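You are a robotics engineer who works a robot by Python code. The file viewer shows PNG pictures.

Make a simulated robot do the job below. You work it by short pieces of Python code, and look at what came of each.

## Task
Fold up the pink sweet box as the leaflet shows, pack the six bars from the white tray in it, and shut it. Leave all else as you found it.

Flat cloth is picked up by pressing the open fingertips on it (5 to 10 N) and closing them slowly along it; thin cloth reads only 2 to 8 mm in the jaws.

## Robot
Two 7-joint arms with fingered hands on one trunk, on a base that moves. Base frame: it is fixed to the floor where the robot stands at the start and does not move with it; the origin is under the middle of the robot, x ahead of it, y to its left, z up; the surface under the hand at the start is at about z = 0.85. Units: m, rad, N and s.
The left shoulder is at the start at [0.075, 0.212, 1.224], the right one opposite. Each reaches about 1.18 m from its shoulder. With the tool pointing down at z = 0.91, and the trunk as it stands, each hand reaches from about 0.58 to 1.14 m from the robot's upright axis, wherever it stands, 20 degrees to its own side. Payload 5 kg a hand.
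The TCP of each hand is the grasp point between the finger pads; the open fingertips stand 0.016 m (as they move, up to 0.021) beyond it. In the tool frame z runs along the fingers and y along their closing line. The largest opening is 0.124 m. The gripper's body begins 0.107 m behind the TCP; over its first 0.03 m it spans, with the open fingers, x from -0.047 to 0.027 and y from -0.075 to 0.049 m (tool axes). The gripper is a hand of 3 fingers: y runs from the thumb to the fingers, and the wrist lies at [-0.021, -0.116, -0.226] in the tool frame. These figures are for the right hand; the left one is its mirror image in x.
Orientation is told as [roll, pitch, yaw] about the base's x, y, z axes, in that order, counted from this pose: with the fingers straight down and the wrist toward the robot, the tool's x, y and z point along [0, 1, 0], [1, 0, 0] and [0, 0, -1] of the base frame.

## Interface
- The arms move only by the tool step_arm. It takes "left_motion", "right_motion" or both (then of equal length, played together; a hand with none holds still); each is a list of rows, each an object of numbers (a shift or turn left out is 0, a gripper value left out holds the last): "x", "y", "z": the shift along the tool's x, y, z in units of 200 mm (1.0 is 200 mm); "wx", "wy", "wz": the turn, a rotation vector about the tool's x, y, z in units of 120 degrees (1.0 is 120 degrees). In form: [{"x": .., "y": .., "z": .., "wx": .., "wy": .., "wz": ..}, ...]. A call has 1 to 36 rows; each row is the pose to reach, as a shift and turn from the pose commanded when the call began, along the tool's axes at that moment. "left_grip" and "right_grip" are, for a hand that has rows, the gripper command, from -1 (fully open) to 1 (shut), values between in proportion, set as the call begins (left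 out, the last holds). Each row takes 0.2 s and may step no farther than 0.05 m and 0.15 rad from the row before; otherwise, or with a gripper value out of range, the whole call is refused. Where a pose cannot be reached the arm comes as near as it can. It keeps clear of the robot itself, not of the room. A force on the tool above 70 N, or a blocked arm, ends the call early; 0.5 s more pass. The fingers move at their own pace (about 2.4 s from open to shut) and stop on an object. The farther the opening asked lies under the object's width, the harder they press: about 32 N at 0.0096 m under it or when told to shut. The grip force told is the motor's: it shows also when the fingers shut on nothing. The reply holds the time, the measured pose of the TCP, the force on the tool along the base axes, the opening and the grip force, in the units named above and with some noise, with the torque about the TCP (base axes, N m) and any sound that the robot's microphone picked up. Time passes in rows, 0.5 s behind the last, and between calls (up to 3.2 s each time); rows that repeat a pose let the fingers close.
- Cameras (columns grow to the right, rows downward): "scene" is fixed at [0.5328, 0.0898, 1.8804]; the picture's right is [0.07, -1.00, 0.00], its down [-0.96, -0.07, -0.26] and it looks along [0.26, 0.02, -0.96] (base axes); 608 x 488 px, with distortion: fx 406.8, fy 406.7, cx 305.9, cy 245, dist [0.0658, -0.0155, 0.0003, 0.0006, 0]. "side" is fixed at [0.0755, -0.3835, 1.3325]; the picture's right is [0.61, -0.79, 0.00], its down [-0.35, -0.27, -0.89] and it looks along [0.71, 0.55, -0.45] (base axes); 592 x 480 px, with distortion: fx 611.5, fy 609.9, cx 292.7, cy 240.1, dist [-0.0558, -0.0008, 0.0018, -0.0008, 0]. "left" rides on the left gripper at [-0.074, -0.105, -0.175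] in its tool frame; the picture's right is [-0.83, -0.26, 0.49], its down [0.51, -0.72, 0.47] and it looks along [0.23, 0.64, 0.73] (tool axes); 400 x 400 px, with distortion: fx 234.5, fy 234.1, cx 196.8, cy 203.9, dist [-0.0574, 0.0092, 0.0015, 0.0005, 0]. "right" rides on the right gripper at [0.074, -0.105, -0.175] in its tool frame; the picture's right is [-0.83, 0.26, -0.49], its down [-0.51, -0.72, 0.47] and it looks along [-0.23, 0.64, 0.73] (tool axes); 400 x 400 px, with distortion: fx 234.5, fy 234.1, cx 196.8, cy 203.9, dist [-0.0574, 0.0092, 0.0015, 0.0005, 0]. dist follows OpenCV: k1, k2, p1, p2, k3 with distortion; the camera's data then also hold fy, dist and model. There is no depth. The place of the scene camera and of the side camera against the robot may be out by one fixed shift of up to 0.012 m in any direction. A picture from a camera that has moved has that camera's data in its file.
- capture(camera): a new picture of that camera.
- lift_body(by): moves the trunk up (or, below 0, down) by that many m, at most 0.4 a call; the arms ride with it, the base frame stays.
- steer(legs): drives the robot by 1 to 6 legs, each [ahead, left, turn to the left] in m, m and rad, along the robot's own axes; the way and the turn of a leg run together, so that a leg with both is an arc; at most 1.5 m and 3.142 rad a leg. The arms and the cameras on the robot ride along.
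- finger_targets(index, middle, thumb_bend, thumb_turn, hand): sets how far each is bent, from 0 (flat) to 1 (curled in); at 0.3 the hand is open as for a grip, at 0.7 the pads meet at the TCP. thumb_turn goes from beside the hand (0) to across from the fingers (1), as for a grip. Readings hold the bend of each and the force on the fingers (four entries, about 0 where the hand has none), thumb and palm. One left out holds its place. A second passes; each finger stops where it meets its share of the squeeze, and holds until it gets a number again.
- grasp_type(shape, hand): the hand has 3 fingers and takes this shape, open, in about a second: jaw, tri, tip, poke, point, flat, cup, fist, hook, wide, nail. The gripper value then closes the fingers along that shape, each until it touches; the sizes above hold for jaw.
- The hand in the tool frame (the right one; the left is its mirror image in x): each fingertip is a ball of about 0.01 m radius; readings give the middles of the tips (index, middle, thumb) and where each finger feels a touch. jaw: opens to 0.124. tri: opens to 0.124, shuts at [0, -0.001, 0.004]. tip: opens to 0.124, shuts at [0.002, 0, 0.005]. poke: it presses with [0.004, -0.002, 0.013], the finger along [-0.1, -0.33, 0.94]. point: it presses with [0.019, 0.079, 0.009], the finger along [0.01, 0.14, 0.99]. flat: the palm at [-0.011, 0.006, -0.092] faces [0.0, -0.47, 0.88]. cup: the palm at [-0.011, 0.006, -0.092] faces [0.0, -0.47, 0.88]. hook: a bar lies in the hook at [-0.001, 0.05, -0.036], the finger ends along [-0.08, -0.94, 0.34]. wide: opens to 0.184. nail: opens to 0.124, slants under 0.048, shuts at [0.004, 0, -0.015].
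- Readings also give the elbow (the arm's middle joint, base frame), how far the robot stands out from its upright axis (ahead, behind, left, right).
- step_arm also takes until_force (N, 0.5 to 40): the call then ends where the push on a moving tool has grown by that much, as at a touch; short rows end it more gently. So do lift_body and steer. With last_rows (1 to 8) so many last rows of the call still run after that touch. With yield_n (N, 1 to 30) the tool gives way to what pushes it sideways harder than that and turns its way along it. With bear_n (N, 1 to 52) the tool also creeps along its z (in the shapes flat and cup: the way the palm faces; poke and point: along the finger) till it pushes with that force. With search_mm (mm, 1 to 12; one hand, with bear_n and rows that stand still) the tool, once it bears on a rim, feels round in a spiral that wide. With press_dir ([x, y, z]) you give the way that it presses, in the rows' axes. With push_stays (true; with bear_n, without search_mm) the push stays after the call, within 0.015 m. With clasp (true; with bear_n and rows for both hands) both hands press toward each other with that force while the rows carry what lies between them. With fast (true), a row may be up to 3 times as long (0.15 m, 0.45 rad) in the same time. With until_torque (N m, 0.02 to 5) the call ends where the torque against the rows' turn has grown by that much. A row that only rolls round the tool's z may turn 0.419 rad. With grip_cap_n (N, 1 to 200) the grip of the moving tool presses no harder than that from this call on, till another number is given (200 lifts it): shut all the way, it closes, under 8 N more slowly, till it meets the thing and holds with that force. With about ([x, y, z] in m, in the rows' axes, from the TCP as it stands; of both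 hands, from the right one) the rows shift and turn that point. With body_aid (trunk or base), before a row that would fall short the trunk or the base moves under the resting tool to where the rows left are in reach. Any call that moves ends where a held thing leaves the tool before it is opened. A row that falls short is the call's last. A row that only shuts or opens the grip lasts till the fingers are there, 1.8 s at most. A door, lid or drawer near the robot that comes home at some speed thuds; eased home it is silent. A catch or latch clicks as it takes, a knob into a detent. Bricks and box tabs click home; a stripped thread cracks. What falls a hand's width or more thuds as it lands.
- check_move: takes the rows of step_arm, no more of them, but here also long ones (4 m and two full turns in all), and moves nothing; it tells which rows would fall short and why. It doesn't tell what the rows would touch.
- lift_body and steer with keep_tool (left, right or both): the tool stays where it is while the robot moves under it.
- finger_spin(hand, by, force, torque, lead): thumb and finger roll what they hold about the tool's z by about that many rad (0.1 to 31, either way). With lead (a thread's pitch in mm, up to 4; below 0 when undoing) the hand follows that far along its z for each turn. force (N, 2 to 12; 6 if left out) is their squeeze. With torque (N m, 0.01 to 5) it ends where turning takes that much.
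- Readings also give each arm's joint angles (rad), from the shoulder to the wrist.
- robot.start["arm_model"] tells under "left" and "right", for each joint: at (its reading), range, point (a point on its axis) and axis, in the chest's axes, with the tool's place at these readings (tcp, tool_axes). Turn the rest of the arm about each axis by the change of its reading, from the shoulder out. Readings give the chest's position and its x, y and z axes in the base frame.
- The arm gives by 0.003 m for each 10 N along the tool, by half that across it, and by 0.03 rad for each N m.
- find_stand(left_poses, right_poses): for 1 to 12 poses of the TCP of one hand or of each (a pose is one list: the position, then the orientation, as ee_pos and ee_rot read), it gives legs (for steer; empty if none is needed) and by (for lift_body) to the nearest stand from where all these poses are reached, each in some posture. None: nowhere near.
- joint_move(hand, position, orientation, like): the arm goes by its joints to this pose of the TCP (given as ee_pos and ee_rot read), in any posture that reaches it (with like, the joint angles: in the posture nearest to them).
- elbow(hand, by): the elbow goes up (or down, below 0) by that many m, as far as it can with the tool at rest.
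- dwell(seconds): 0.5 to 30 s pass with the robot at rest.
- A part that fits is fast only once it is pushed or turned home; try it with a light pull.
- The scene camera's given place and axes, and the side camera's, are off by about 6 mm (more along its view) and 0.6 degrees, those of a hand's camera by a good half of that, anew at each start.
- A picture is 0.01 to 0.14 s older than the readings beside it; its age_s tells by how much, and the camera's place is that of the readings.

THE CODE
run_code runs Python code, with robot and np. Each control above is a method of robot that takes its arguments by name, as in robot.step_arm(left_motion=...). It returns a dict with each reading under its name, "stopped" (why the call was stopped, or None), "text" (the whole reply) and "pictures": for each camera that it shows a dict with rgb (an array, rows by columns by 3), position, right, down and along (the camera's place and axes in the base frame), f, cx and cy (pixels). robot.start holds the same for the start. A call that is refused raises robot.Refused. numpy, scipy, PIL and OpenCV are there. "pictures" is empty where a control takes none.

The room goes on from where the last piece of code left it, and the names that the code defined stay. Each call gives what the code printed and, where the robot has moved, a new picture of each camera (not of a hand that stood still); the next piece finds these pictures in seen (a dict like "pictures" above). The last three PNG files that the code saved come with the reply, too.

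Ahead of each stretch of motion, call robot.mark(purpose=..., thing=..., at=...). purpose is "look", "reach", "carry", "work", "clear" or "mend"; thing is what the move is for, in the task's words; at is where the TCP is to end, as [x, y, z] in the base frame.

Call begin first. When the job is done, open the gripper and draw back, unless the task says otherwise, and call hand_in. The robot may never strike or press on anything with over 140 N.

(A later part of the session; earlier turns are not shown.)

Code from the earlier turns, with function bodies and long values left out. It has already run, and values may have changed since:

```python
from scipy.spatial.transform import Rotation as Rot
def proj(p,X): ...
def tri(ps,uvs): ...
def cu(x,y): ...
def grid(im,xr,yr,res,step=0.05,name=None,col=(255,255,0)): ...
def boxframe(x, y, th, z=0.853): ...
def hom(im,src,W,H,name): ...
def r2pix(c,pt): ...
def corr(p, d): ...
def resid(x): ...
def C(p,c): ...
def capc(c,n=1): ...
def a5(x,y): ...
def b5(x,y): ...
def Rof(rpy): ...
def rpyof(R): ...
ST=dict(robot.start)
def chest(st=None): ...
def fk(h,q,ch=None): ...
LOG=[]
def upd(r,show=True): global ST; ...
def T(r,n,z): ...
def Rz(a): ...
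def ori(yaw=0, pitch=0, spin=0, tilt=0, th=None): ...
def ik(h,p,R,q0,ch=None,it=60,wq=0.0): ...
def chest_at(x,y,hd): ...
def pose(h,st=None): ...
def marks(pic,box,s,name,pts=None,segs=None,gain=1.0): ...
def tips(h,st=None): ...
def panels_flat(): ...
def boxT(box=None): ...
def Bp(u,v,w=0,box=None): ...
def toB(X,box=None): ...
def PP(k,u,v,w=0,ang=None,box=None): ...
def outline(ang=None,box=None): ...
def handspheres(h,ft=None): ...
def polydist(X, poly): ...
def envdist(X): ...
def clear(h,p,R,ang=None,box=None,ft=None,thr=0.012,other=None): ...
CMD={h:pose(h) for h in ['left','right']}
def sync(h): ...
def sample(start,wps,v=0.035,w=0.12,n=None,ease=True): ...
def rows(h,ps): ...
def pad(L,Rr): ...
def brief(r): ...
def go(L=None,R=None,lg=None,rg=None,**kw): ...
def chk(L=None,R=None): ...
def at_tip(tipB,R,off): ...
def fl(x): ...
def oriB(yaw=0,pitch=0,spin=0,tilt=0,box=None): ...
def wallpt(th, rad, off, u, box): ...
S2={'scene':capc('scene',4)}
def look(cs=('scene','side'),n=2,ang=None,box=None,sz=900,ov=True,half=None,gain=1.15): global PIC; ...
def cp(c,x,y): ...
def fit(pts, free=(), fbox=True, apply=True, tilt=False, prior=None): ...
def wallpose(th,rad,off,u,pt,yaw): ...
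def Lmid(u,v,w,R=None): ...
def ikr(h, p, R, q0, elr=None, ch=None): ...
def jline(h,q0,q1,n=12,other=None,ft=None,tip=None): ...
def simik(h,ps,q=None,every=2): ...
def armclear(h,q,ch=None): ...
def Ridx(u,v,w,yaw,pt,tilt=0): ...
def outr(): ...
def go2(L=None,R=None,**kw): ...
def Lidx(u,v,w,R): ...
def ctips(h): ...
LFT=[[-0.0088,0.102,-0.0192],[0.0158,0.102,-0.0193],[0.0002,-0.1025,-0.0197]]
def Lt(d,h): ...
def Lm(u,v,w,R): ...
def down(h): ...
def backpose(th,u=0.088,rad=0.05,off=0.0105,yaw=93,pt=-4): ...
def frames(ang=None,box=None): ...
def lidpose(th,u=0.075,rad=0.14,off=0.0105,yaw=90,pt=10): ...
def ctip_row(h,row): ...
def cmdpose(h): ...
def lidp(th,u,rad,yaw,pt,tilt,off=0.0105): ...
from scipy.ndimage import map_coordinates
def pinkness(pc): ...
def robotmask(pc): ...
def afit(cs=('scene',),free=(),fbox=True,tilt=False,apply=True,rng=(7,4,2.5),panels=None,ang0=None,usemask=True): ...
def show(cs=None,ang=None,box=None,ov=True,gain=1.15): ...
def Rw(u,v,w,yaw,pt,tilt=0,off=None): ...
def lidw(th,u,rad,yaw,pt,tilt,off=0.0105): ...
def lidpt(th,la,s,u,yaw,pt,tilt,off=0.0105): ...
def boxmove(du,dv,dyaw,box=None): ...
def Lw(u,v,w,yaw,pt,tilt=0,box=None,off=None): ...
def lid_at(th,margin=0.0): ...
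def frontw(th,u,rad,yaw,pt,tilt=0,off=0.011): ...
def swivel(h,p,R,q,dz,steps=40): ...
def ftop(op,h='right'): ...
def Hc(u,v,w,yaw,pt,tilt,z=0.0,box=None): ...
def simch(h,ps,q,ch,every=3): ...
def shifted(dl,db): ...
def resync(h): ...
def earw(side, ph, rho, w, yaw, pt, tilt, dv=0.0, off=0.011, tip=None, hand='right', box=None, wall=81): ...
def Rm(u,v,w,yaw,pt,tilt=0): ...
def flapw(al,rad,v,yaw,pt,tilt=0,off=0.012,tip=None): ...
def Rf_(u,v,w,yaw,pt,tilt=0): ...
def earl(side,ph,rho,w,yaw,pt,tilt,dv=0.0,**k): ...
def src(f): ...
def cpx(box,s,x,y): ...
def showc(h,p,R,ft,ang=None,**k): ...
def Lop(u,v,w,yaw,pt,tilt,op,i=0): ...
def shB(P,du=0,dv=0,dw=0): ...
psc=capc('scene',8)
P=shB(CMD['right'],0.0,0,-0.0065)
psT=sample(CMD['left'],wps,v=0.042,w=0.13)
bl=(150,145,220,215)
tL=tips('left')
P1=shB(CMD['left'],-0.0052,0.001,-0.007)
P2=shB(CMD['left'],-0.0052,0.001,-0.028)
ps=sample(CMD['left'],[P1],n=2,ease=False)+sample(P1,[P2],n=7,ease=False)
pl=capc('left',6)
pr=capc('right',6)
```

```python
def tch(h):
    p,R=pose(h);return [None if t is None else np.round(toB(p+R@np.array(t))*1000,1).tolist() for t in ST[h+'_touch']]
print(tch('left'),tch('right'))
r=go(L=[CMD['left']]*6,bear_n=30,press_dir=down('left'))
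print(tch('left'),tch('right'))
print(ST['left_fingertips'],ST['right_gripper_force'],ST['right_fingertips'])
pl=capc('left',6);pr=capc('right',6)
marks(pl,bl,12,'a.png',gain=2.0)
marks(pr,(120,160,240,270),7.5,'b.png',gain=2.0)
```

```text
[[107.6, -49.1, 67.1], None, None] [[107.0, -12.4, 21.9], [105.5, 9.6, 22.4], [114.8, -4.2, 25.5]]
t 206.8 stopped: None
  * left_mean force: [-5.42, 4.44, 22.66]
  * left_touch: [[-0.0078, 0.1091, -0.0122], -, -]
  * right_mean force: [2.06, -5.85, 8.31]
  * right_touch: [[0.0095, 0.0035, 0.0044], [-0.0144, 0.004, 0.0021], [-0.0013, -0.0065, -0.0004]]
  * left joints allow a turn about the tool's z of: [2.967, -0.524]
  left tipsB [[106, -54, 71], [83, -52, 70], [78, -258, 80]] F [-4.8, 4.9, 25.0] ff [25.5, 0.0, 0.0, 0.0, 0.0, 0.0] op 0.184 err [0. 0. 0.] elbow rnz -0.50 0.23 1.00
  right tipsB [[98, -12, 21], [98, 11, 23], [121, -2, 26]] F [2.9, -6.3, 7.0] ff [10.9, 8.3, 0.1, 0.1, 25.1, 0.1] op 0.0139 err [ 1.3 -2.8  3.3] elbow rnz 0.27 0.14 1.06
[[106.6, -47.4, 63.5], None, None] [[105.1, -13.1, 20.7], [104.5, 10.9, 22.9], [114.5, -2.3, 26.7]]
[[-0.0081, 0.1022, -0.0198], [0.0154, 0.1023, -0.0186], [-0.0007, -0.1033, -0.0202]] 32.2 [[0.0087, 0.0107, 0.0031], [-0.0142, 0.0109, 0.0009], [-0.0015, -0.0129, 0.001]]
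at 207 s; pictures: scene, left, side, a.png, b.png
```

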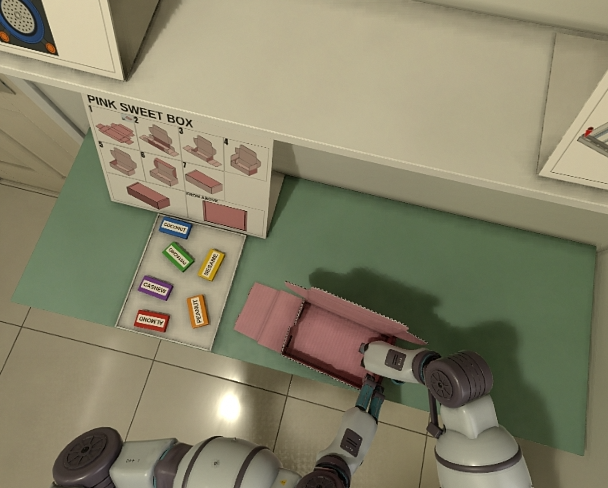

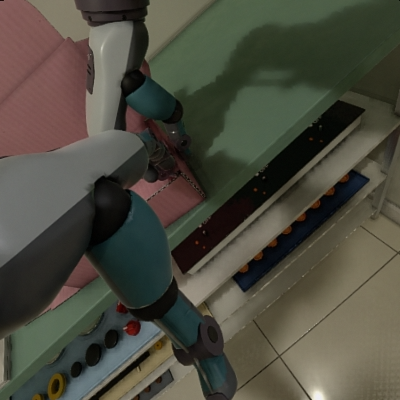

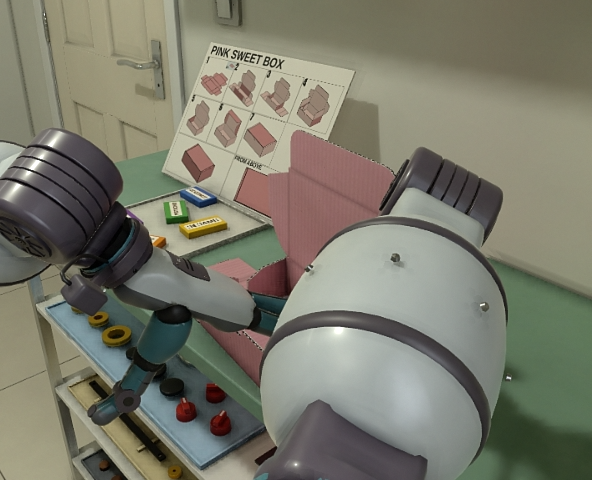

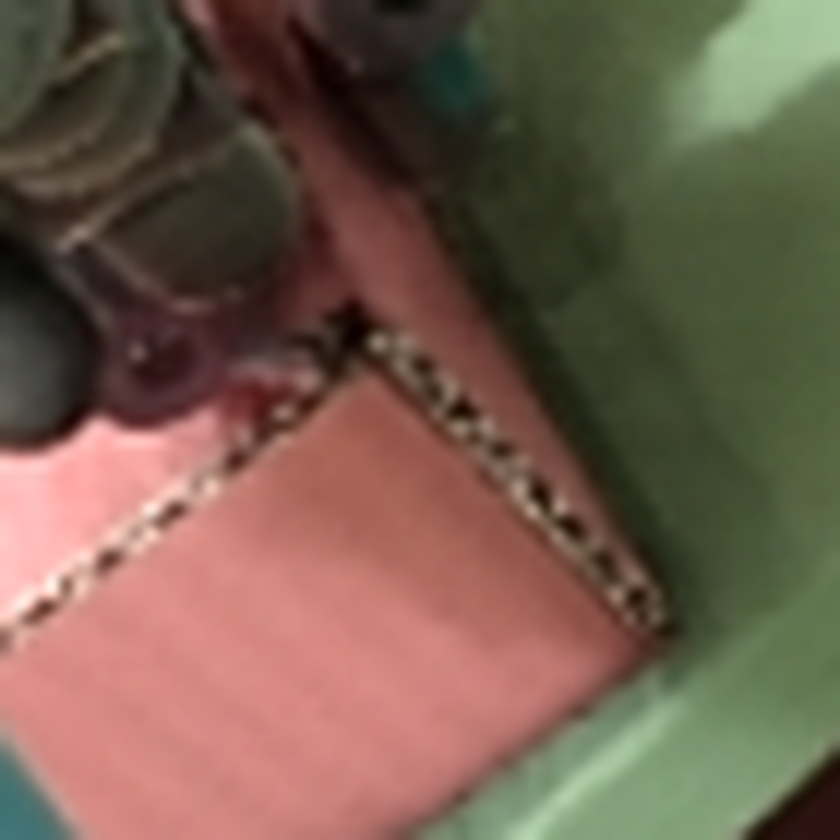

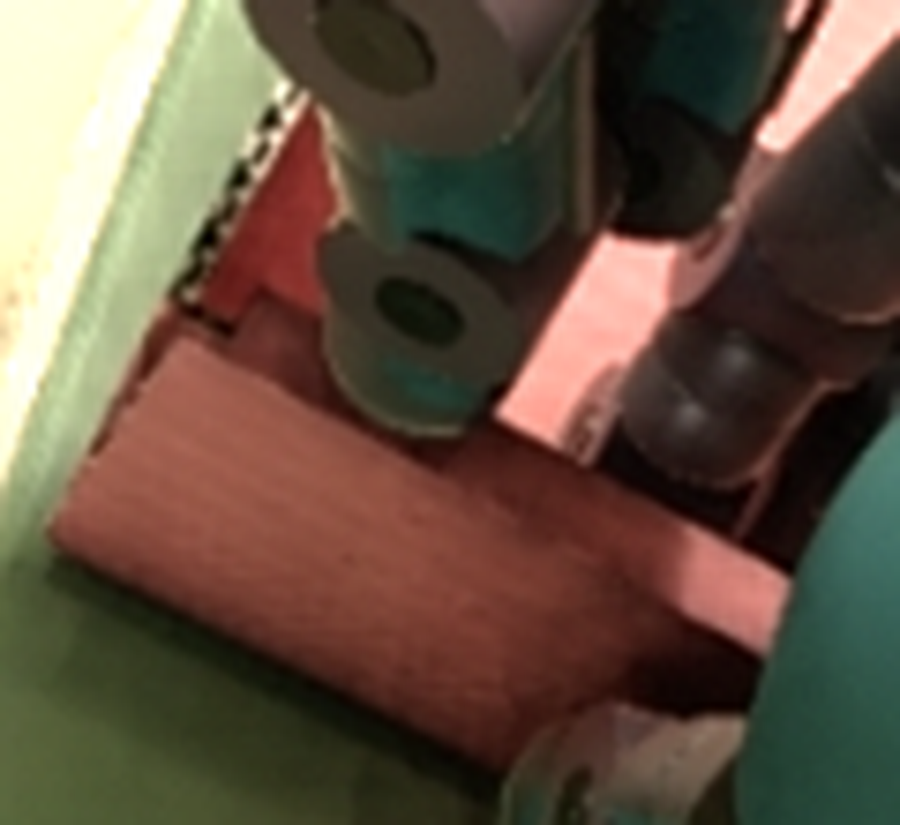

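```python
ks=set()
for L_ in LOG: ks|=set(L_.keys())
print([k for k in ks if not k.startswith(('left_','right_'))])
print([ (L_['clock'],l) for L_ in LOG for l in L_.get('text','').split('\n') if any(w in l.lower() for w in('sound','click','heard','thud'))])
import matplotlib; matplotlib.use('Agg'); import matplotlib.pyplot as plt
def prof(pc,v0,v1,u0,u1,w=0.0,box=None):
    us=np.arange(u0,u1,0.0002);out=[]
    for v in np.linspace(v0,v1,9):
        U=proj(pc,np.array([Bp(u,v,w,box) for u in us]))
        out.append([map_coordinates(pc['rgb'][...,c].astype(float),[U[:,1],U[:,0]],order=3) for c in range(3)])
    return us,np.mean(out,0)
fig,ax=plt.subplots(2,2,figsize=(13,8))
for v0,v1 in[(-0.048,-0.03),(-0.022,-0.016)]:
    us,P=prof(psc,v0,v1,-0.13,-0.095);ax[0,0].plot(us*1000,P[0],label=str(v0))
    us,P=prof(psc,v0,v1,0.09,0.14);ax[0,1].plot(us*1000,P[0],label=str(v0))
us,P=prof(psc,-0.062,-0.055,0.09,0.14);ax[0,1].plot(us*1000,P[0],label='-.06')
for v0,v1 in[(-0.048,-0.03),(0.03,0.048),(-0.01,0.01)]:
    us,P=prof(S2['scene'],v0,v1,-0.13,-0.095)
for a in ax.flat: a.grid();a.legend()
plt.savefig('a.png',dpi=70)
psn=capc('scene',10);marks(psn,(345,320,415,405),10,'b.png',gain=1.8)
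pside=capc('side',8);marks(pside,(150,200,330,400),4.5,'c.png',gain=1.5)
```

```text
['robot x, y, heading', 'trunk travel left (down, up)', 'arm_model', 'stopped in row 2 (left hand)', 'pictures', 'the right forearm leant on something, up to 11 N', "left joints allow a turn about the tool's z of", 'stopped in row 3 (left hand)', 'chest position', 'stopped in row 8 (left hand)', 'the right forearm leant on something, up to 13 N', 'stands out', 'stopped', 'text', "right joints allow a turn about the tool's z of", 'stopped in row 6 (right hand)', 'the right forearm leant on something, up to 14 N', 'clock', 'chest axes']
[]
Traceback (most recent call last):
  File "code154", line 5, in <module>
    import matplotlib; matplotlib.use('Agg'); import matplotlib.pyplot as plt
    ^^^^^^^^^^^^^^^^^
ModuleNotFoundError: No module named 'matplotlib'
at 207 s; pictures: none, as the robot has not moved
```

```python
from PIL import Image,ImageDraw
def plot(curves,name,W=900,H=400):
    im=Image.new('RGB',(W,H*len(curves)),'white');d=ImageDraw.Draw(im)
    for j,cs in enumerate(curves):
        x0=min(c[0].min() for c in cs);x1=max(c[0].max() for c in cs);y1=max(c[1].max() for c in cs)*1.05
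        for x in range(int(np.ceil(x0)),int(x1)+1):
            X=(x-x0)/(x1-x0)*W;d.line([(X,j*H),(X,(j+1)*H-14)],fill=(200,200,200) if x%5==0 else (238,238,238))
            if x%5==0: d.text((X-8,(j+1)*H-13),str(x),fill=0)
        for i,c in enumerate(cs):
            col=['red','blue','green','orange','purple'][i]
            d.line([((x-x0)/(x1-x0)*W,(j+1)*H-14-y/y1*(H-14)) for x,y in zip(c[0],c[1])],fill=col,width=2);d.text((5,j*H+12*i),c[2],fill=col)
    im.save(name)
def prof(pc,v0,v1,u0,u1,w=0.0,box=None):
    us=np.arange(u0,u1,0.0002);out=[]
    for v in np.linspace(v0,v1,9):
        U=proj(pc,np.array([Bp(u,v,w,box) for u in us]))
        out.append(map_coordinates(pc['rgb'][...,0].astype(float),[U[:,1],U[:,0]],order=3))
    return us*1000,np.mean(out,0),'v %g..%g'%(v0,v1)
plot([[prof(psc,a,b,-0.135,-0.09) for a,b in[(-0.048,-0.03),(-0.018,-0.012)]],[prof(psc,a,b,0.09,0.135) for a,b in[(-0.048,-0.035),(-0.062,-0.055),(-0.032,-0.027)]]],'a.png')
psn=capc('scene',10);marks(psn,(345,320,415,405),10,'b.png',gain=1.8)
pside=capc('side',8);marks(pside,(150,200,330,400),4.5,'c.png',gain=1.5)
print(toB(psc['position']))
```

```text
[-0.0645 -0.0623  1.0246]
at 207 s; pictures: a.png, b.png, c.png
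```

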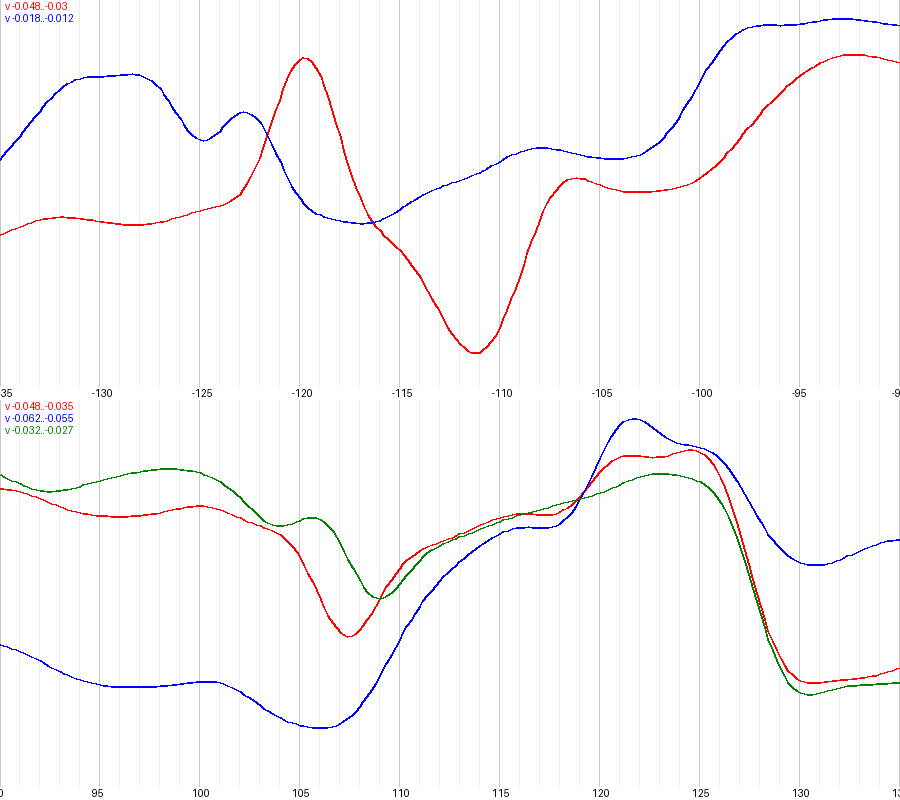

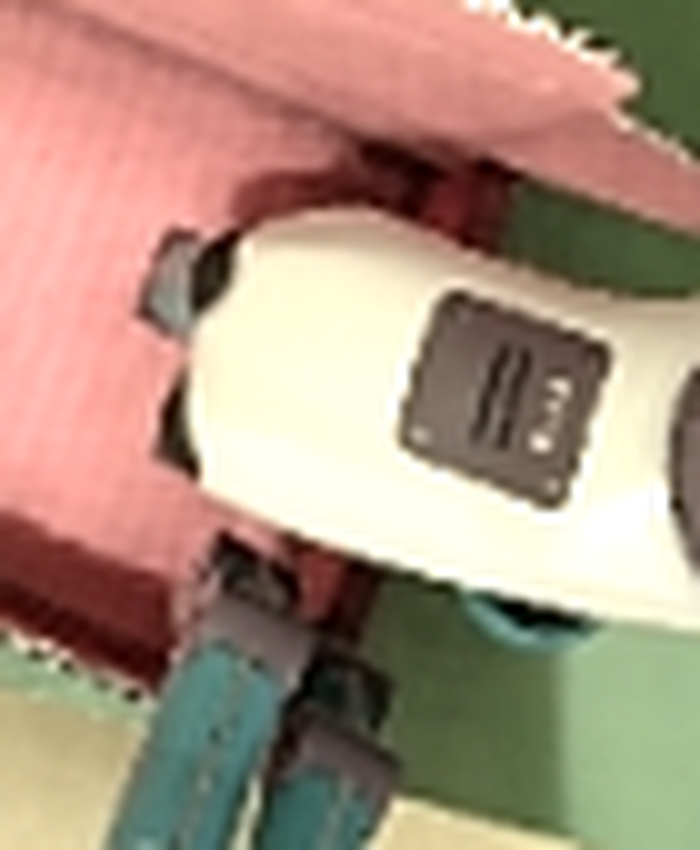

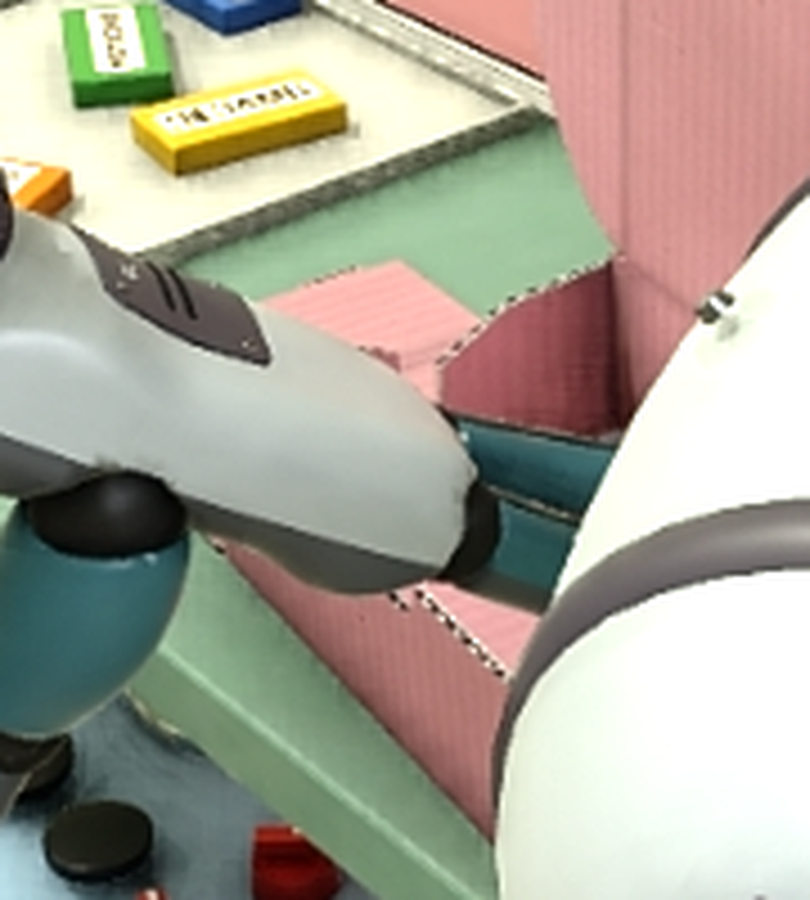

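```python
p,R,S,_=cmdpose('left');pm,Rm_=pose('left')
print(np.round((p-pm)*1000,1),np.round(np.degrees(Rot.from_matrix(R@Rm_.T).as_rotvec()),1),np.round(toB(p+np.array(LFT)@R.T)*1000))
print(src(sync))
```

```text
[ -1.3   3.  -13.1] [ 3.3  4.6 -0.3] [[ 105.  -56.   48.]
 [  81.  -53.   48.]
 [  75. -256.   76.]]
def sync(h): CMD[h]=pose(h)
at 207 s; pictures: scene, side
```

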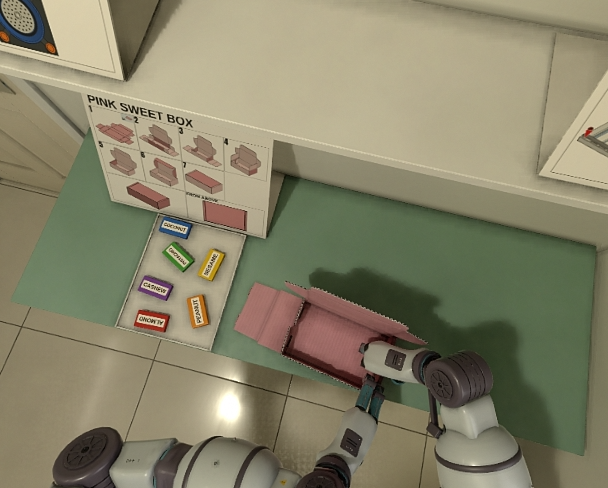

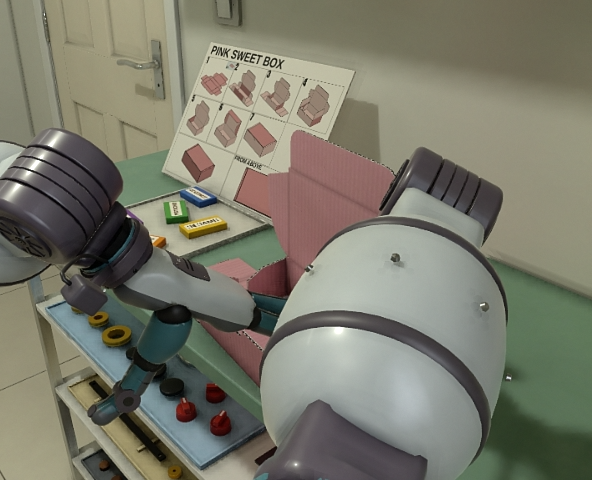

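```python
resync('left')
PL=shB(CMD['left'],0.001,0,0.016)
psl=[CMD['left']]*3+sample(CMD['left'],[PL],n=5,ease=False)
PR=shB(CMD['right'],0.002,0,0.003)
psr=sample(CMD['right'],[PR],n=2,ease=False)+[PR]*6
r=go2(L=psl,R=psr,rg=0.86)
print(tch('left'),tch('right'))
print(ST['right_gripper_force'],ST['right_fingertips'])
pl=capc('left',6);pr=capc('right',6)
marks(pl,bl,12,'a.png',gain=2.0)
marks(pr,(120,160,240,270),7.5,'b.png',gain=2.0)
```

```text
t 210.0 stopped: stopped in row 8 (right hand): the held thing left the tool; the commanded pose is now the measured one
  * left_touch: [[-0.0098, 0.1009, -0.0075], -, -]
  * left joints allow a turn about the tool's z of: [2.967, -0.524]
  * right joints allow a turn about the tool's z of: [1.396, -2.443]
  * stopped in row 8 (right hand): the held thing left the tool; the commanded pose is now the measured one
  left tipsB [[104, -60, 73], [81, -49, 76], [77, -255, 96]] F [-1.1, 0.1, 3.3] ff [3.1, 0.0, 0.0, 0.0, 0.1, 0.0] op 0.1828 err [0. 0. 0.] elbow rnz -0.49 0.24 1.00
  right tipsB [[93, -13, 20], [92, 13, 19], [125, -4, 25]] F [0.4, 0.1, 0.2] ff [0.1, 0.0, 0.0, 0.0, 0.0, 0.0] op 0.0118 err [0. 0. 0.] elbow rnz 0.26 0.14 1.06
t 210.7 stopped: stopped in row 1 (right hand): the held thing left the tool; the commanded pose is now the measured one
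  * left joints allow a turn about the tool's z of: [3.142, -0.524]
  * right joints allow a turn about the tool's z of: [1.396, -2.443]
  * stopped in row 1 (right hand): the held thing left the tool; the commanded pose is now the measured one
  left tipsB [[104, -50, 78], [82, -48, 76], [77, -254, 95]] F [-0.9, -0.3, 0.1] ff [0.0, 0.1, 0.1, 0.0, 0.0, 0.0] op 0.1842 err [0. 0. 0.] elbow rnz -0.49 0.24 1.00
  right tipsB [[94, -12, 20], [93, 13, 19], [126, -4, 25]] F [-1.3, -0.3, 0.0] ff [0.0, 0.1, 0.1, 0.0, 0.0, 0.1] op 0.0118 err [0. 0. 0.] elbow rnz 0.26 0.14 1.06
t 212.2 stopped: None
  * left_touch: [[-0.0097, 0.1097, -0.0135], -, -]
  * left joints allow a turn about the tool's z of: [2.967, -0.698]
  * right joints allow a turn about the tool's z of: [1.222, -2.443]
  left tipsB [[106, -53, 71], [82, -51, 69], [78, -256, 95]] F [1.4, 0.9, 10.0] ff [10.3, 0.0, 0.0, 0.0, 0.1, 0.0] op 0.1842 err [ 1.5 -1.4  3.8] elbow rnz -0.49 0.24 1.00
  right tipsB [[94, -15, 19], [93, 11, 19], [126, -6, 25]] F [-0.1, -1.1, 0.2] ff [0.0, 0.0, 0.0, 0.1, 0.1, 0.0] op 0.0118 err [-0.1 -0.6  0.9] elbow rnz 0.27 0.14 1.06
[[107.8, -46.9, 63.3], None, None] [[105.5, -15.1, 21.3], [104.9, 8.8, 23.5], [114.9, -4.4, 27.3]]
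0.0 [[0.0092, 0.0156, 0.0051], [-0.0163, 0.0164, 0.0055], [0.0006, -0.0172, 0.0035]]
at 212 s; pictures: scene, left, side, a.png, b.png
```

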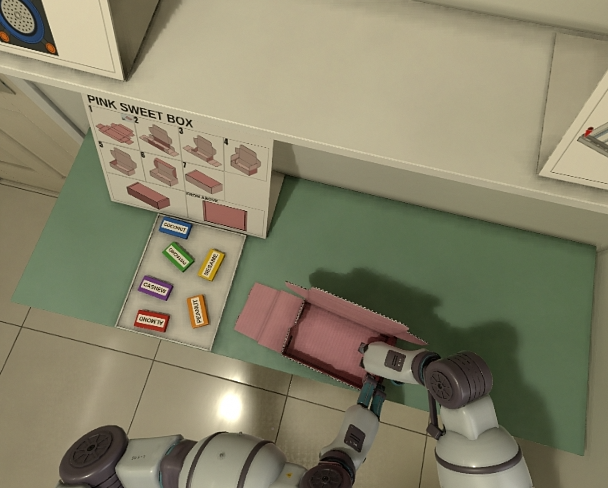

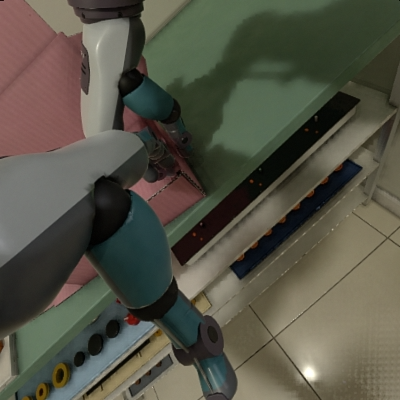

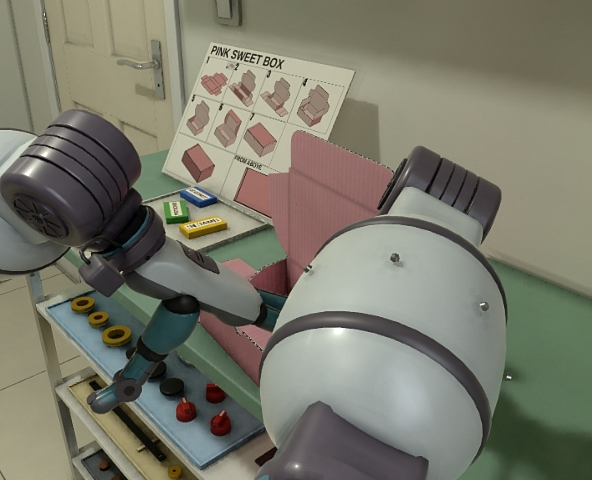

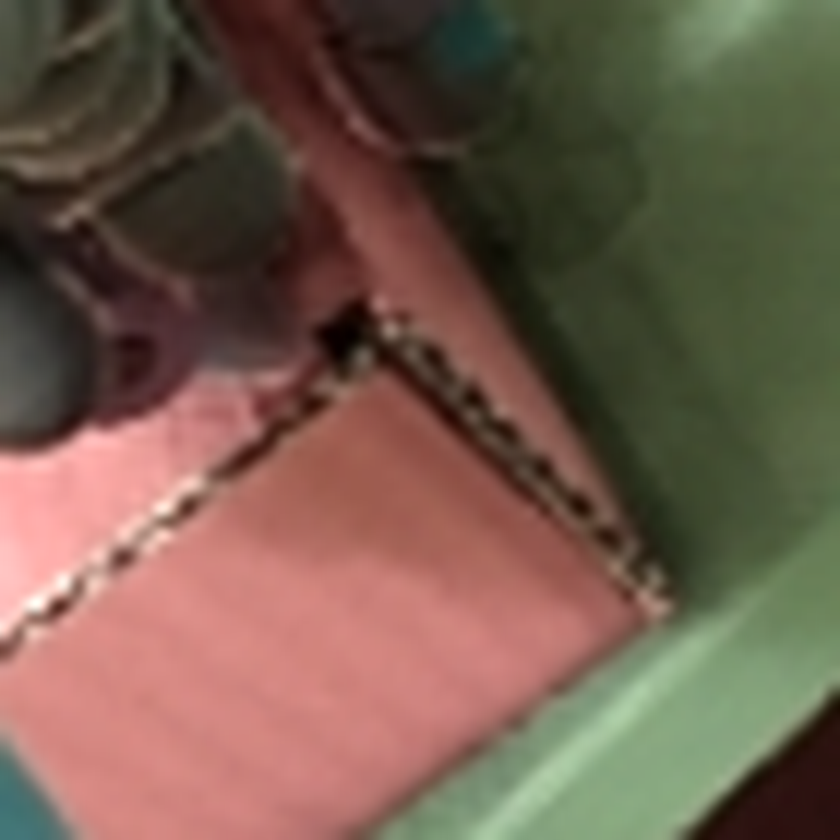

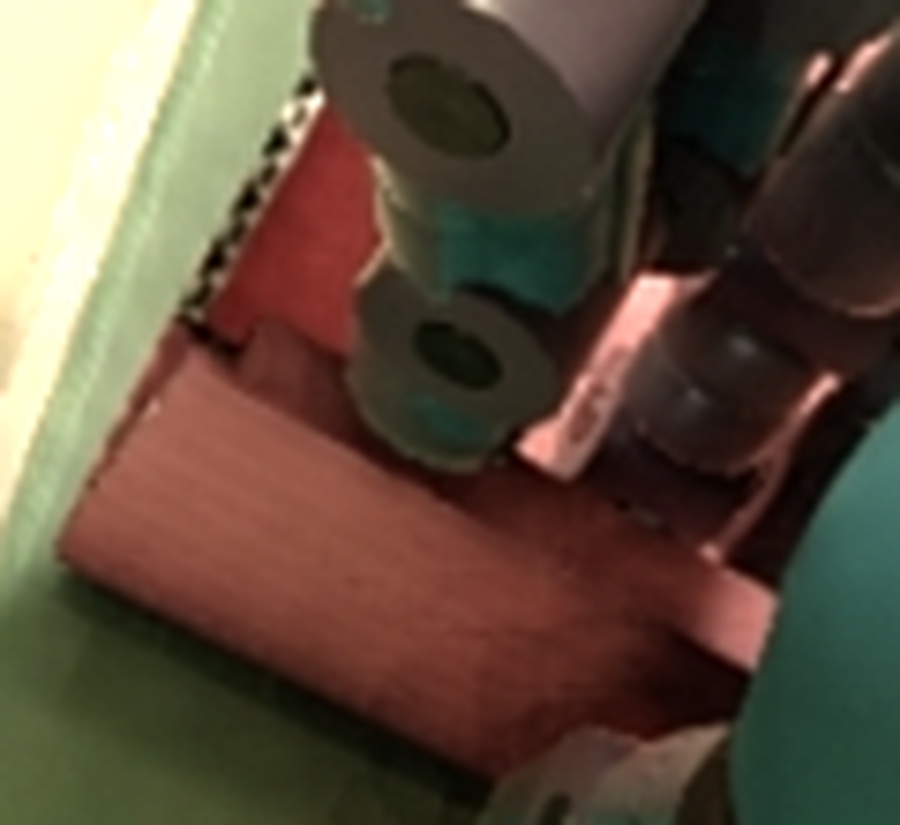

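```python
SND=[]
def _w(name):
    f=getattr(robot,name)
    def g(*a,**k):
        r=f(*a,**k)
        try:
            for l in r.get('text','').split('\n'):
                if any(w in l.lower() for w in('sound','click','heard','thud','microph')): SND.append((name,l));print('SOUND',name,l)
        except Exception: pass
        return r
    return g
try:
    for nme in('capture','check_move'): setattr(robot,nme,_w(nme))
except Exception as e: print('nowrap',e)
P1=shB(CMD['left'],-0.0035,0,0.001);P2=shB(CMD['left'],-0.0035,0,-0.016)
ps=[P1]+sample(P1,[P2],n=4,ease=False)+[P2]
r=go(L=ps)
print(tch('left'))
pl=capc('left',6);pr=capc('right',6)
marks(pl,bl,12,'a.png',gain=2.0)
marks(pr,(120,160,240,270),7.5,'b.png',gain=2.0)
```

```text
t 213.9 stopped: None
  * left_touch: [[-0.0114, 0.1105, -0.0133], -, -]
  * left joints allow a turn about the tool's z of: [2.967, -0.524]
  left tipsB [[107, -54, 71], [83, -53, 68], [76, -259, 81]] F [-2.3, 0.4, 25.8] ff [25.4, 0.0, 0.0, 0.0, 0.1, 0.0] op 0.1842 err [-0.9 -3.6 12.6] elbow rnz -0.50 0.23 0.99
  right tipsB [[93, -17, 20], [92, 9, 19], [125, -8, 25]] F [-1.7, 0.3, 0.1] ff [0.0, 0.0, 0.0, 0.0, 0.1, 0.0] op 0.0118 err [-1.5  0.8  1.5] elbow rnz 0.27 0.14 1.06
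[[110.2, -48.4, 62.8], None, None]
at 214 s; pictures: scene, left, side, a.png, b.png
```

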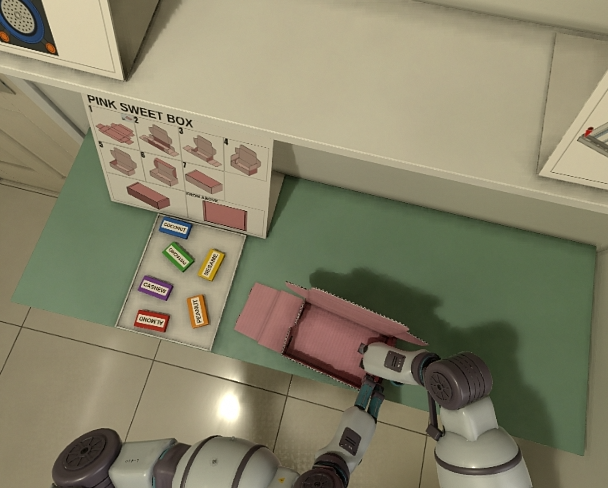

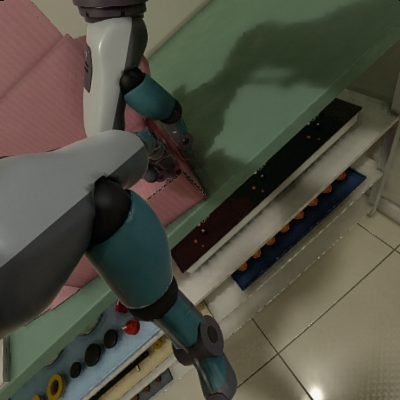

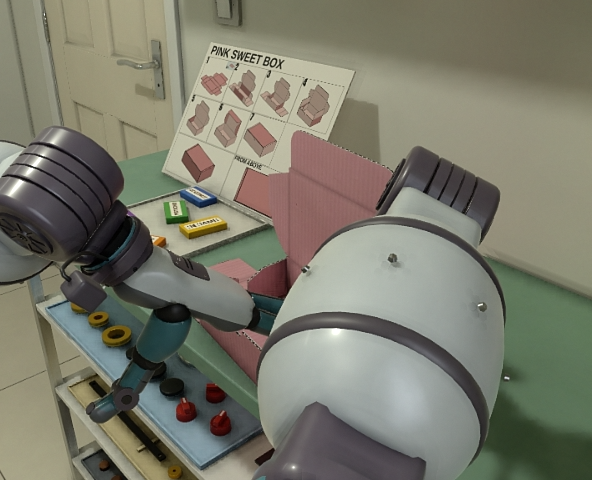

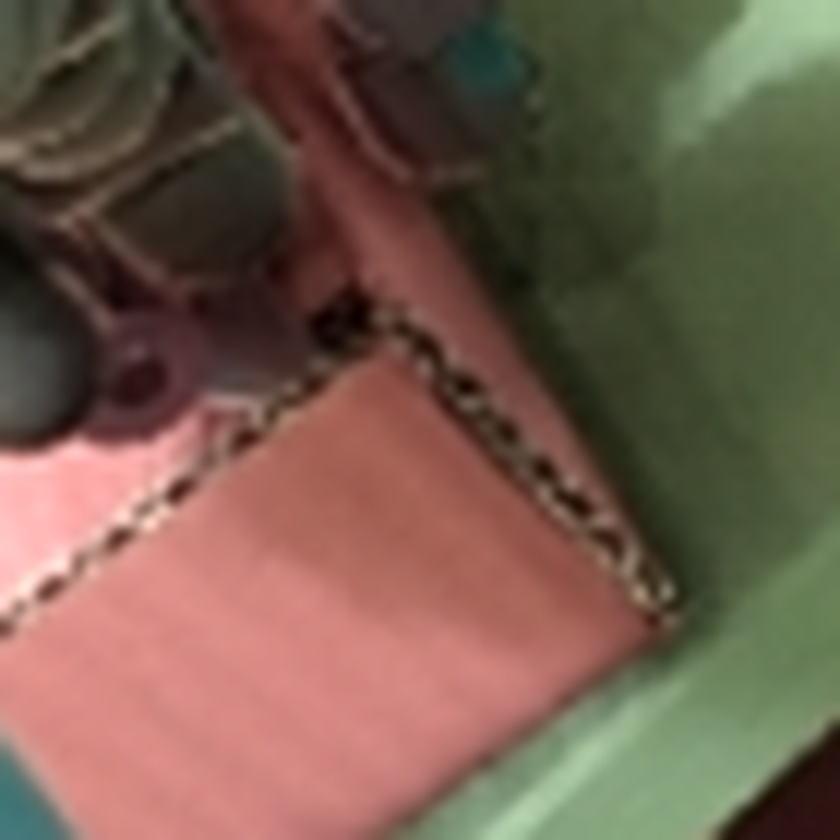

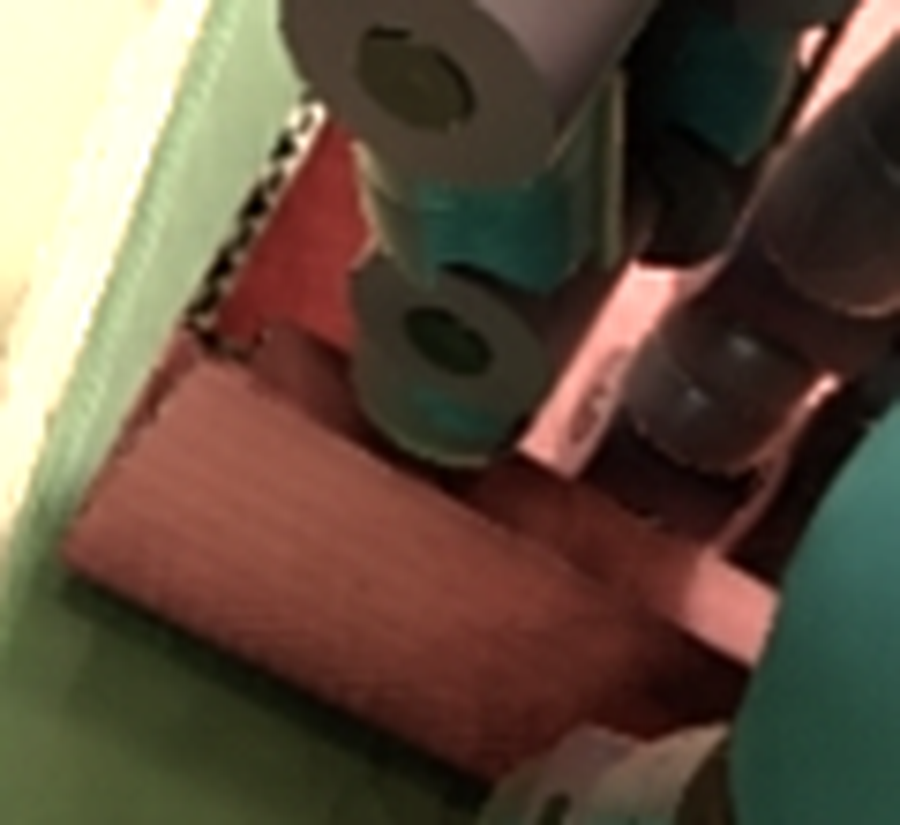

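```python
print([ (L_['clock'],l) for L_ in LOG for l in L_.get('text','').split('\n') if any(w in l.lower() for w in('sound','click','heard','thud'))])
for L_ in LOG[-4:-2]: print(L_['text']);print()
print(SND); print(list(r.keys()))
```

```text
[]
clock: 210.0
left_ee_pos: [0.3992, -0.0283, 0.9191]
left_ee_rot: [-0.006, 0.088, -0.432]
left_force: [-1.1, 0.1, 3.3]
left_wrist_torque: [-0.19, -0.28, -0.06]
left_opening: 0.1828
left_gripper_force: 0.1
left_shape: wide
left_bend: [0.19, 0.16, 0.0, 1.0]
left_finger forces: [3.1, 0.0, 0.0, 0.0, 0.1, 0.0]
left_fingertips: [[-0.0087, 0.0943, -0.0147], [0.0154, 0.1023, -0.0186], [-0.0007, -0.1033, -0.0202]]
left_touch: [[-0.0098, 0.1009, -0.0075], -, -]
left_joint angles: [0.916, 0.14, -1.189, 1.937, 0.255, -1.721, 1.026]
left_elbow: [0.3115, 0.4455, 1.0032]
right_ee_pos: [0.5342, -0.098, 0.879]
right_ee_rot: [-0.001, 0.121, 1.233]
right_force: [0.4, 0.1, 0.2]
right_wrist_torque: [0.0, 0.02, 0.02]
right_opening: 0.0118
right_gripper_force: 0.1
right_shape: wide
right_bend: [0.66, 0.66, 0.67, 1.0]
right_finger forces: [0.1, 0.0, 0.0, 0.0, 0.0, 0.0]
right_fingertips: [[0.0092, 0.0156, 0.0051], [-0.0163, 0.0164, 0.0055], [0.0006, -0.0172, 0.0035]]
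right_joint angles: [0.777, 0.717, -0.553, 1.618, 1.295, -1.443, -0.932]
right_elbow: [0.0991, -0.2844, 1.057]
left joints allow a turn about the tool's z of: [2.967, -0.524]
right joints allow a turn about the tool's z of: [1.396, -2.443]
trunk travel left (down, up): [-0.539, 0.024]
robot x, y, heading: [-0.0675, 0.2583, -0.162]
stands out: [0.713, 0.26, 0.329, 0.607]
chest position: [-0.0611, 0.2585, 1.3601]
chest axes: [[0.9638, -0.157, -0.2155], [0.1608, 0.987, -0.0001], [0.2127, -0.0346, 0.9765]]
stopped in row 8 (right hand): the held thing left the tool; the commanded pose is now the measured one

clock: 210.7
left_ee_pos: [0.4001, -0.029, 0.9188]
left_ee_rot: [-0.003, 0.085, -0.435]
left_force: [-0.9, -0.3, 0.1]
left_wrist_torque: [-0.02, -0.02, -0.02]
left_opening: 0.1842
left_gripper_force: 0.0
left_shape: wide
left_bend: [0.14, 0.16, 0.0, 1.0]
left_finger forces: [0.0, 0.1, 0.1, 0.0, 0.0, 0.0]
left_fingertips: [[-0.0074, 0.1026, -0.0205], [0.0154, 0.1023, -0.0186], [-0.0007, -0.1033, -0.0202]]
left_joint angles: [0.915, 0.14, -1.189, 1.937, 0.253, -1.719, 1.025]
left_elbow: [0.3121, 0.4485, 0.9988]
right_ee_pos: [0.5346, -0.0988, 0.879]
right_ee_rot: [-0.001, 0.121, 1.233]
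right_force: [-1.3, -0.3, 0.0]
right_wrist_torque: [0.0, -0.03, 0.01]
right_opening: 0.0118
right_gripper_force: 0.1
right_shape: wide
right_bend: [0.66, 0.66, 0.67, 1.0]
right_finger forces: [0.0, 0.1, 0.1, 0.0, 0.0, 0.1]
right_fingertips: [[0.0092, 0.0156, 0.0051], [-0.0163, 0.0164, 0.0055], [0.0006, -0.0172, 0.0035]]
right_joint angles: [0.777, 0.717, -0.553, 1.618, 1.295, -1.445, -0.93]
right_elbow: [0.0991, -0.2844, 1.057]
left joints allow a turn about the tool's z of: [3.142, -0.524]
right joints allow a turn about the tool's z of: [1.396, -2.443]
trunk travel left (down, up): [-0.539, 0.024]
robot x, y, heading: [-0.0675, 0.2583, -0.161]
stands out: [0.713, 0.26, 0.329, 0.608]
chest position: [-0.0609, 0.2585, 1.3602]
chest axes: [[0.9638, -0.1569, -0.2155], [0.1607, 0.987, -0.0001], [0.2127, -0.0345, 0.9765]]
stopped in row 1 (right hand): the held thing left the tool; the commanded pose is now the measured one

[]
['stopped', 'text', 'clock', 'left_ee_pos', 'left_ee_rot', 'left_force', 'left_wrist_torque', 'left_opening', 'left_gripper_force', 'left_shape', 'left_bend', 'left_finger forces', 'left_fingertips', 'left_touch', 'left_joint angles', 'left_elbow', 'right_ee_pos', 'right_ee_rot', 'right_force', 'right_wrist_torque', 'right_opening', 'right_gripper_force', 'right_shape', 'right_bend', 'right_finger forces', 'right_fingertips', 'right_joint angles', 'right_elbow', "left joints allow a turn about the tool's z of", 'trunk travel left (down, up)', 'robot x, y, heading', 'stands out', 'chest position', 'chest axes', 'pictures']
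at 214 s; pictures: none, as the robot has not moved
```

```python
tc=toB(CMD['left'][0]+np.array(LFT)@CMD['left'][1].T);print(np.round(tc*1000,1))
def Lto(u,v,w):
    return shB(CMD['left'],u-tc[0,0],v-tc[0,1],w-tc[0,2])
ps=sample(CMD['left'],[Lto(0.104,-0.055,0.076)],n=2,ease=False)+[Lto(0.101,-0.054,0.078),Lto(0.1005,-0.054,0.076)]+sample(Lto(0.1005,-0.054,0.076),[Lto(0.1005,-0.054,0.046)],n=5,ease=False)
r=go(L=ps)
print(tch('left'))
pl=capc('left',6);pr=capc('right',6)
marks(pl,bl,12,'a.png',gain=2.0)
marks(pr,(120,160,240,270),7.5,'b.png',gain=2.0)
```

```text
[[ 102.7  -55.7   47.6]
 [  78.3  -53.1   47.7]
 [  72.6 -256.1   76.4]]
t 216.2 stopped: None
  * left_touch: [[-0.0113, 0.1134, -0.0177], -, -]
  * left joints allow a turn about the tool's z of: [2.967, -0.524]
  left tipsB [[102, -46, 72], [79, -50, 65], [71, -256, 80]] F [-5.2, 3.2, 23.3] ff [23.8, 0.0, 0.0, 0.1, 0.0, 0.1] op 0.1842 err [ 0.7 -2.6 12.1] elbow rnz -0.50 0.23 0.99
  right tipsB [[92, -17, 20], [92, 9, 20], [125, -8, 26]] F [-0.9, 0.0, -0.3] ff [0.1, 0.1, 0.0, 0.0, 0.0, 0.0] op 0.0118 err [-1.5  1.1  1.8] elbow rnz 0.27 0.14 1.06
[[106.3, -42.2, 63.9], None, None]
at 216 s; pictures: scene, side, a.png, b.png
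```

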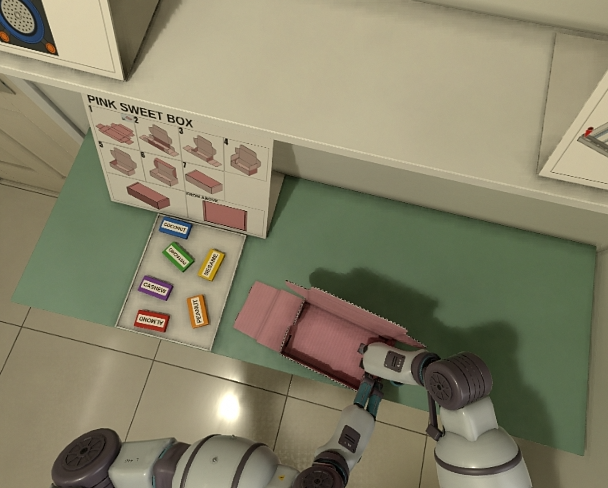

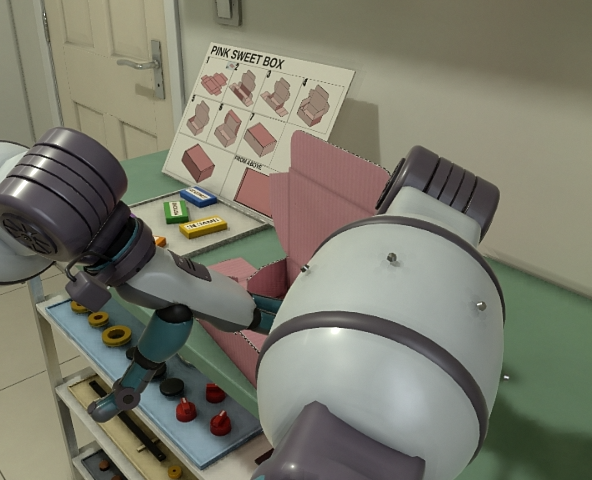

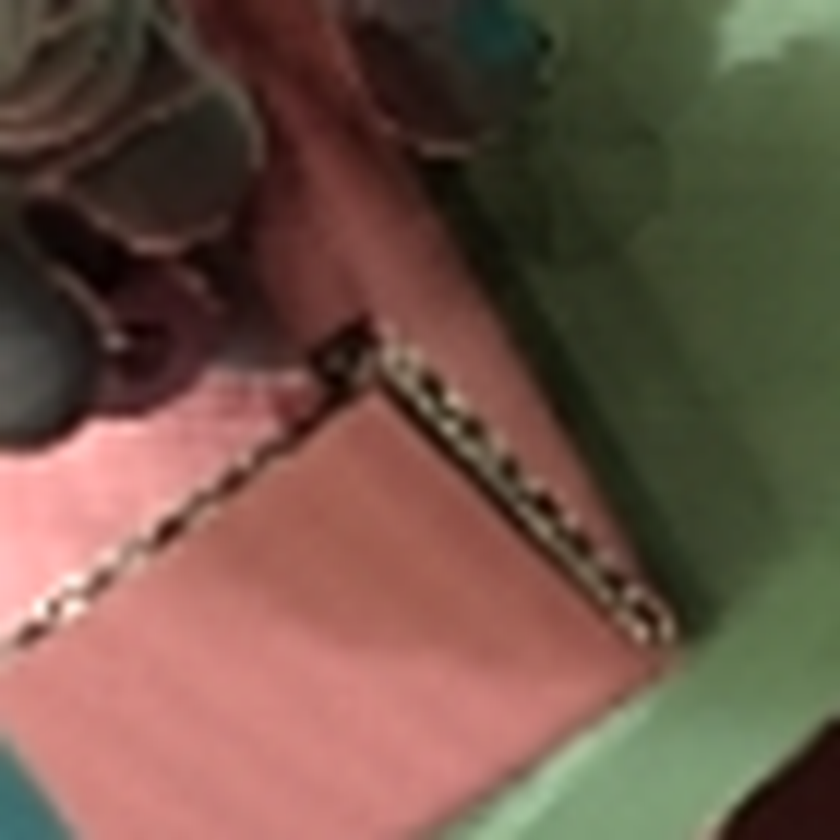

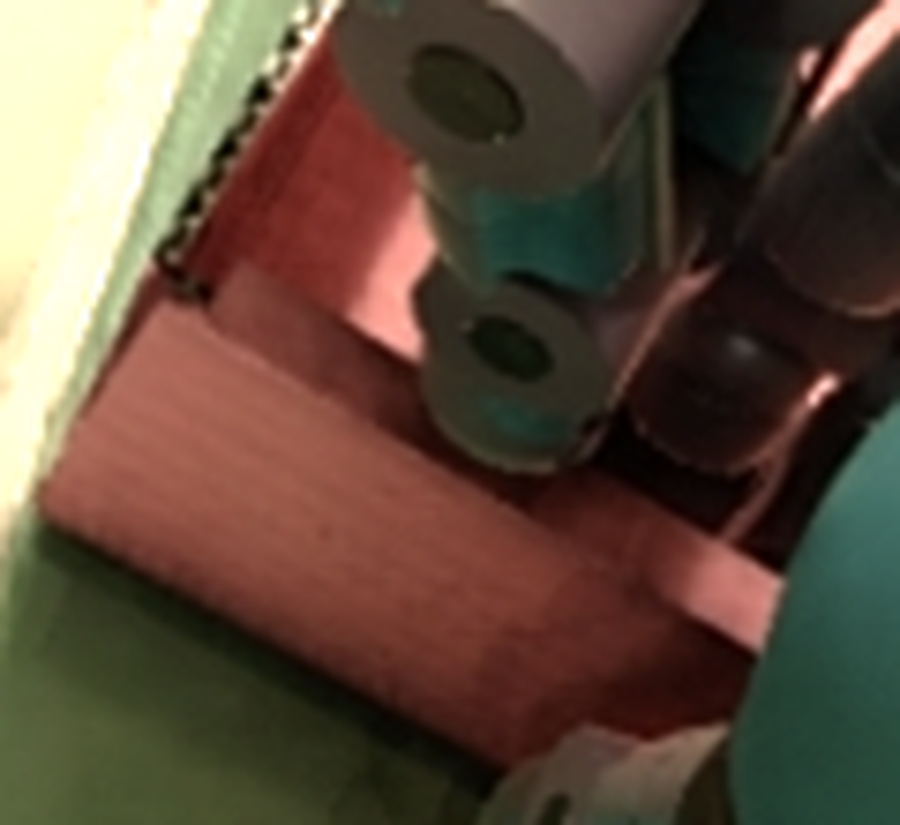

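```python
PR=shB(CMD['right'],-0.002,0,0.0)
r=go(R=[PR]*4,rg=1.0,grip_cap_n=16)
print(tch('left'),tch('right'),ST['right_gripper_force'])
pl=capc('left',6);pr=capc('right',6)
marks(pl,bl,12,'a.png',gain=2.0)
marks(pr,(120,160,240,270),7.5,'b.png',gain=2.0)
```

```text
t 217.5 stopped: None
  * left_mean force: [1.45, 0.89, 25.37]
  * left_touch: [[-0.012, 0.1121, -0.0156], -, -]
  * right_mean force: [-1.55, -1.28, 1.12]
  * right_touch: [[0.0076, 0.0041, 0.0061], [-0.0149, 0.0041, 0.0053], [0.0006, -0.006, 0.0034]]
  * right joints allow a turn about the tool's z of: [1.222, -2.443]
  left tipsB [[101, -47, 71], [77, -48, 68], [71, -254, 80]] F [3.3, -0.3, 26.0] ff [25.9, 0.0, 0.0, 0.0, 0.1, 0.1] op 0.1842 err [ 3.4 -2.9 13.6] elbow rnz -0.50 0.23 0.99
  right tipsB [[96, -15, 18], [96, 8, 20], [120, -7, 22]] F [-2.7, -2.0, 0.9] ff [10.2, 3.7, 0.0, 0.1, 16.6, 0.0] op 0.0033 err [-1.8 -0.2 -0.3] elbow rnz 0.27 0.14 1.06
[[105.2, -40.9, 64.6], None, None] [[103.3, -14.9, 18.4], [103.3, 7.6, 19.1], [113.1, -8.0, 22.2]] 16.3
at 217 s; pictures: scene, right, left, side, a.png, b.png
```

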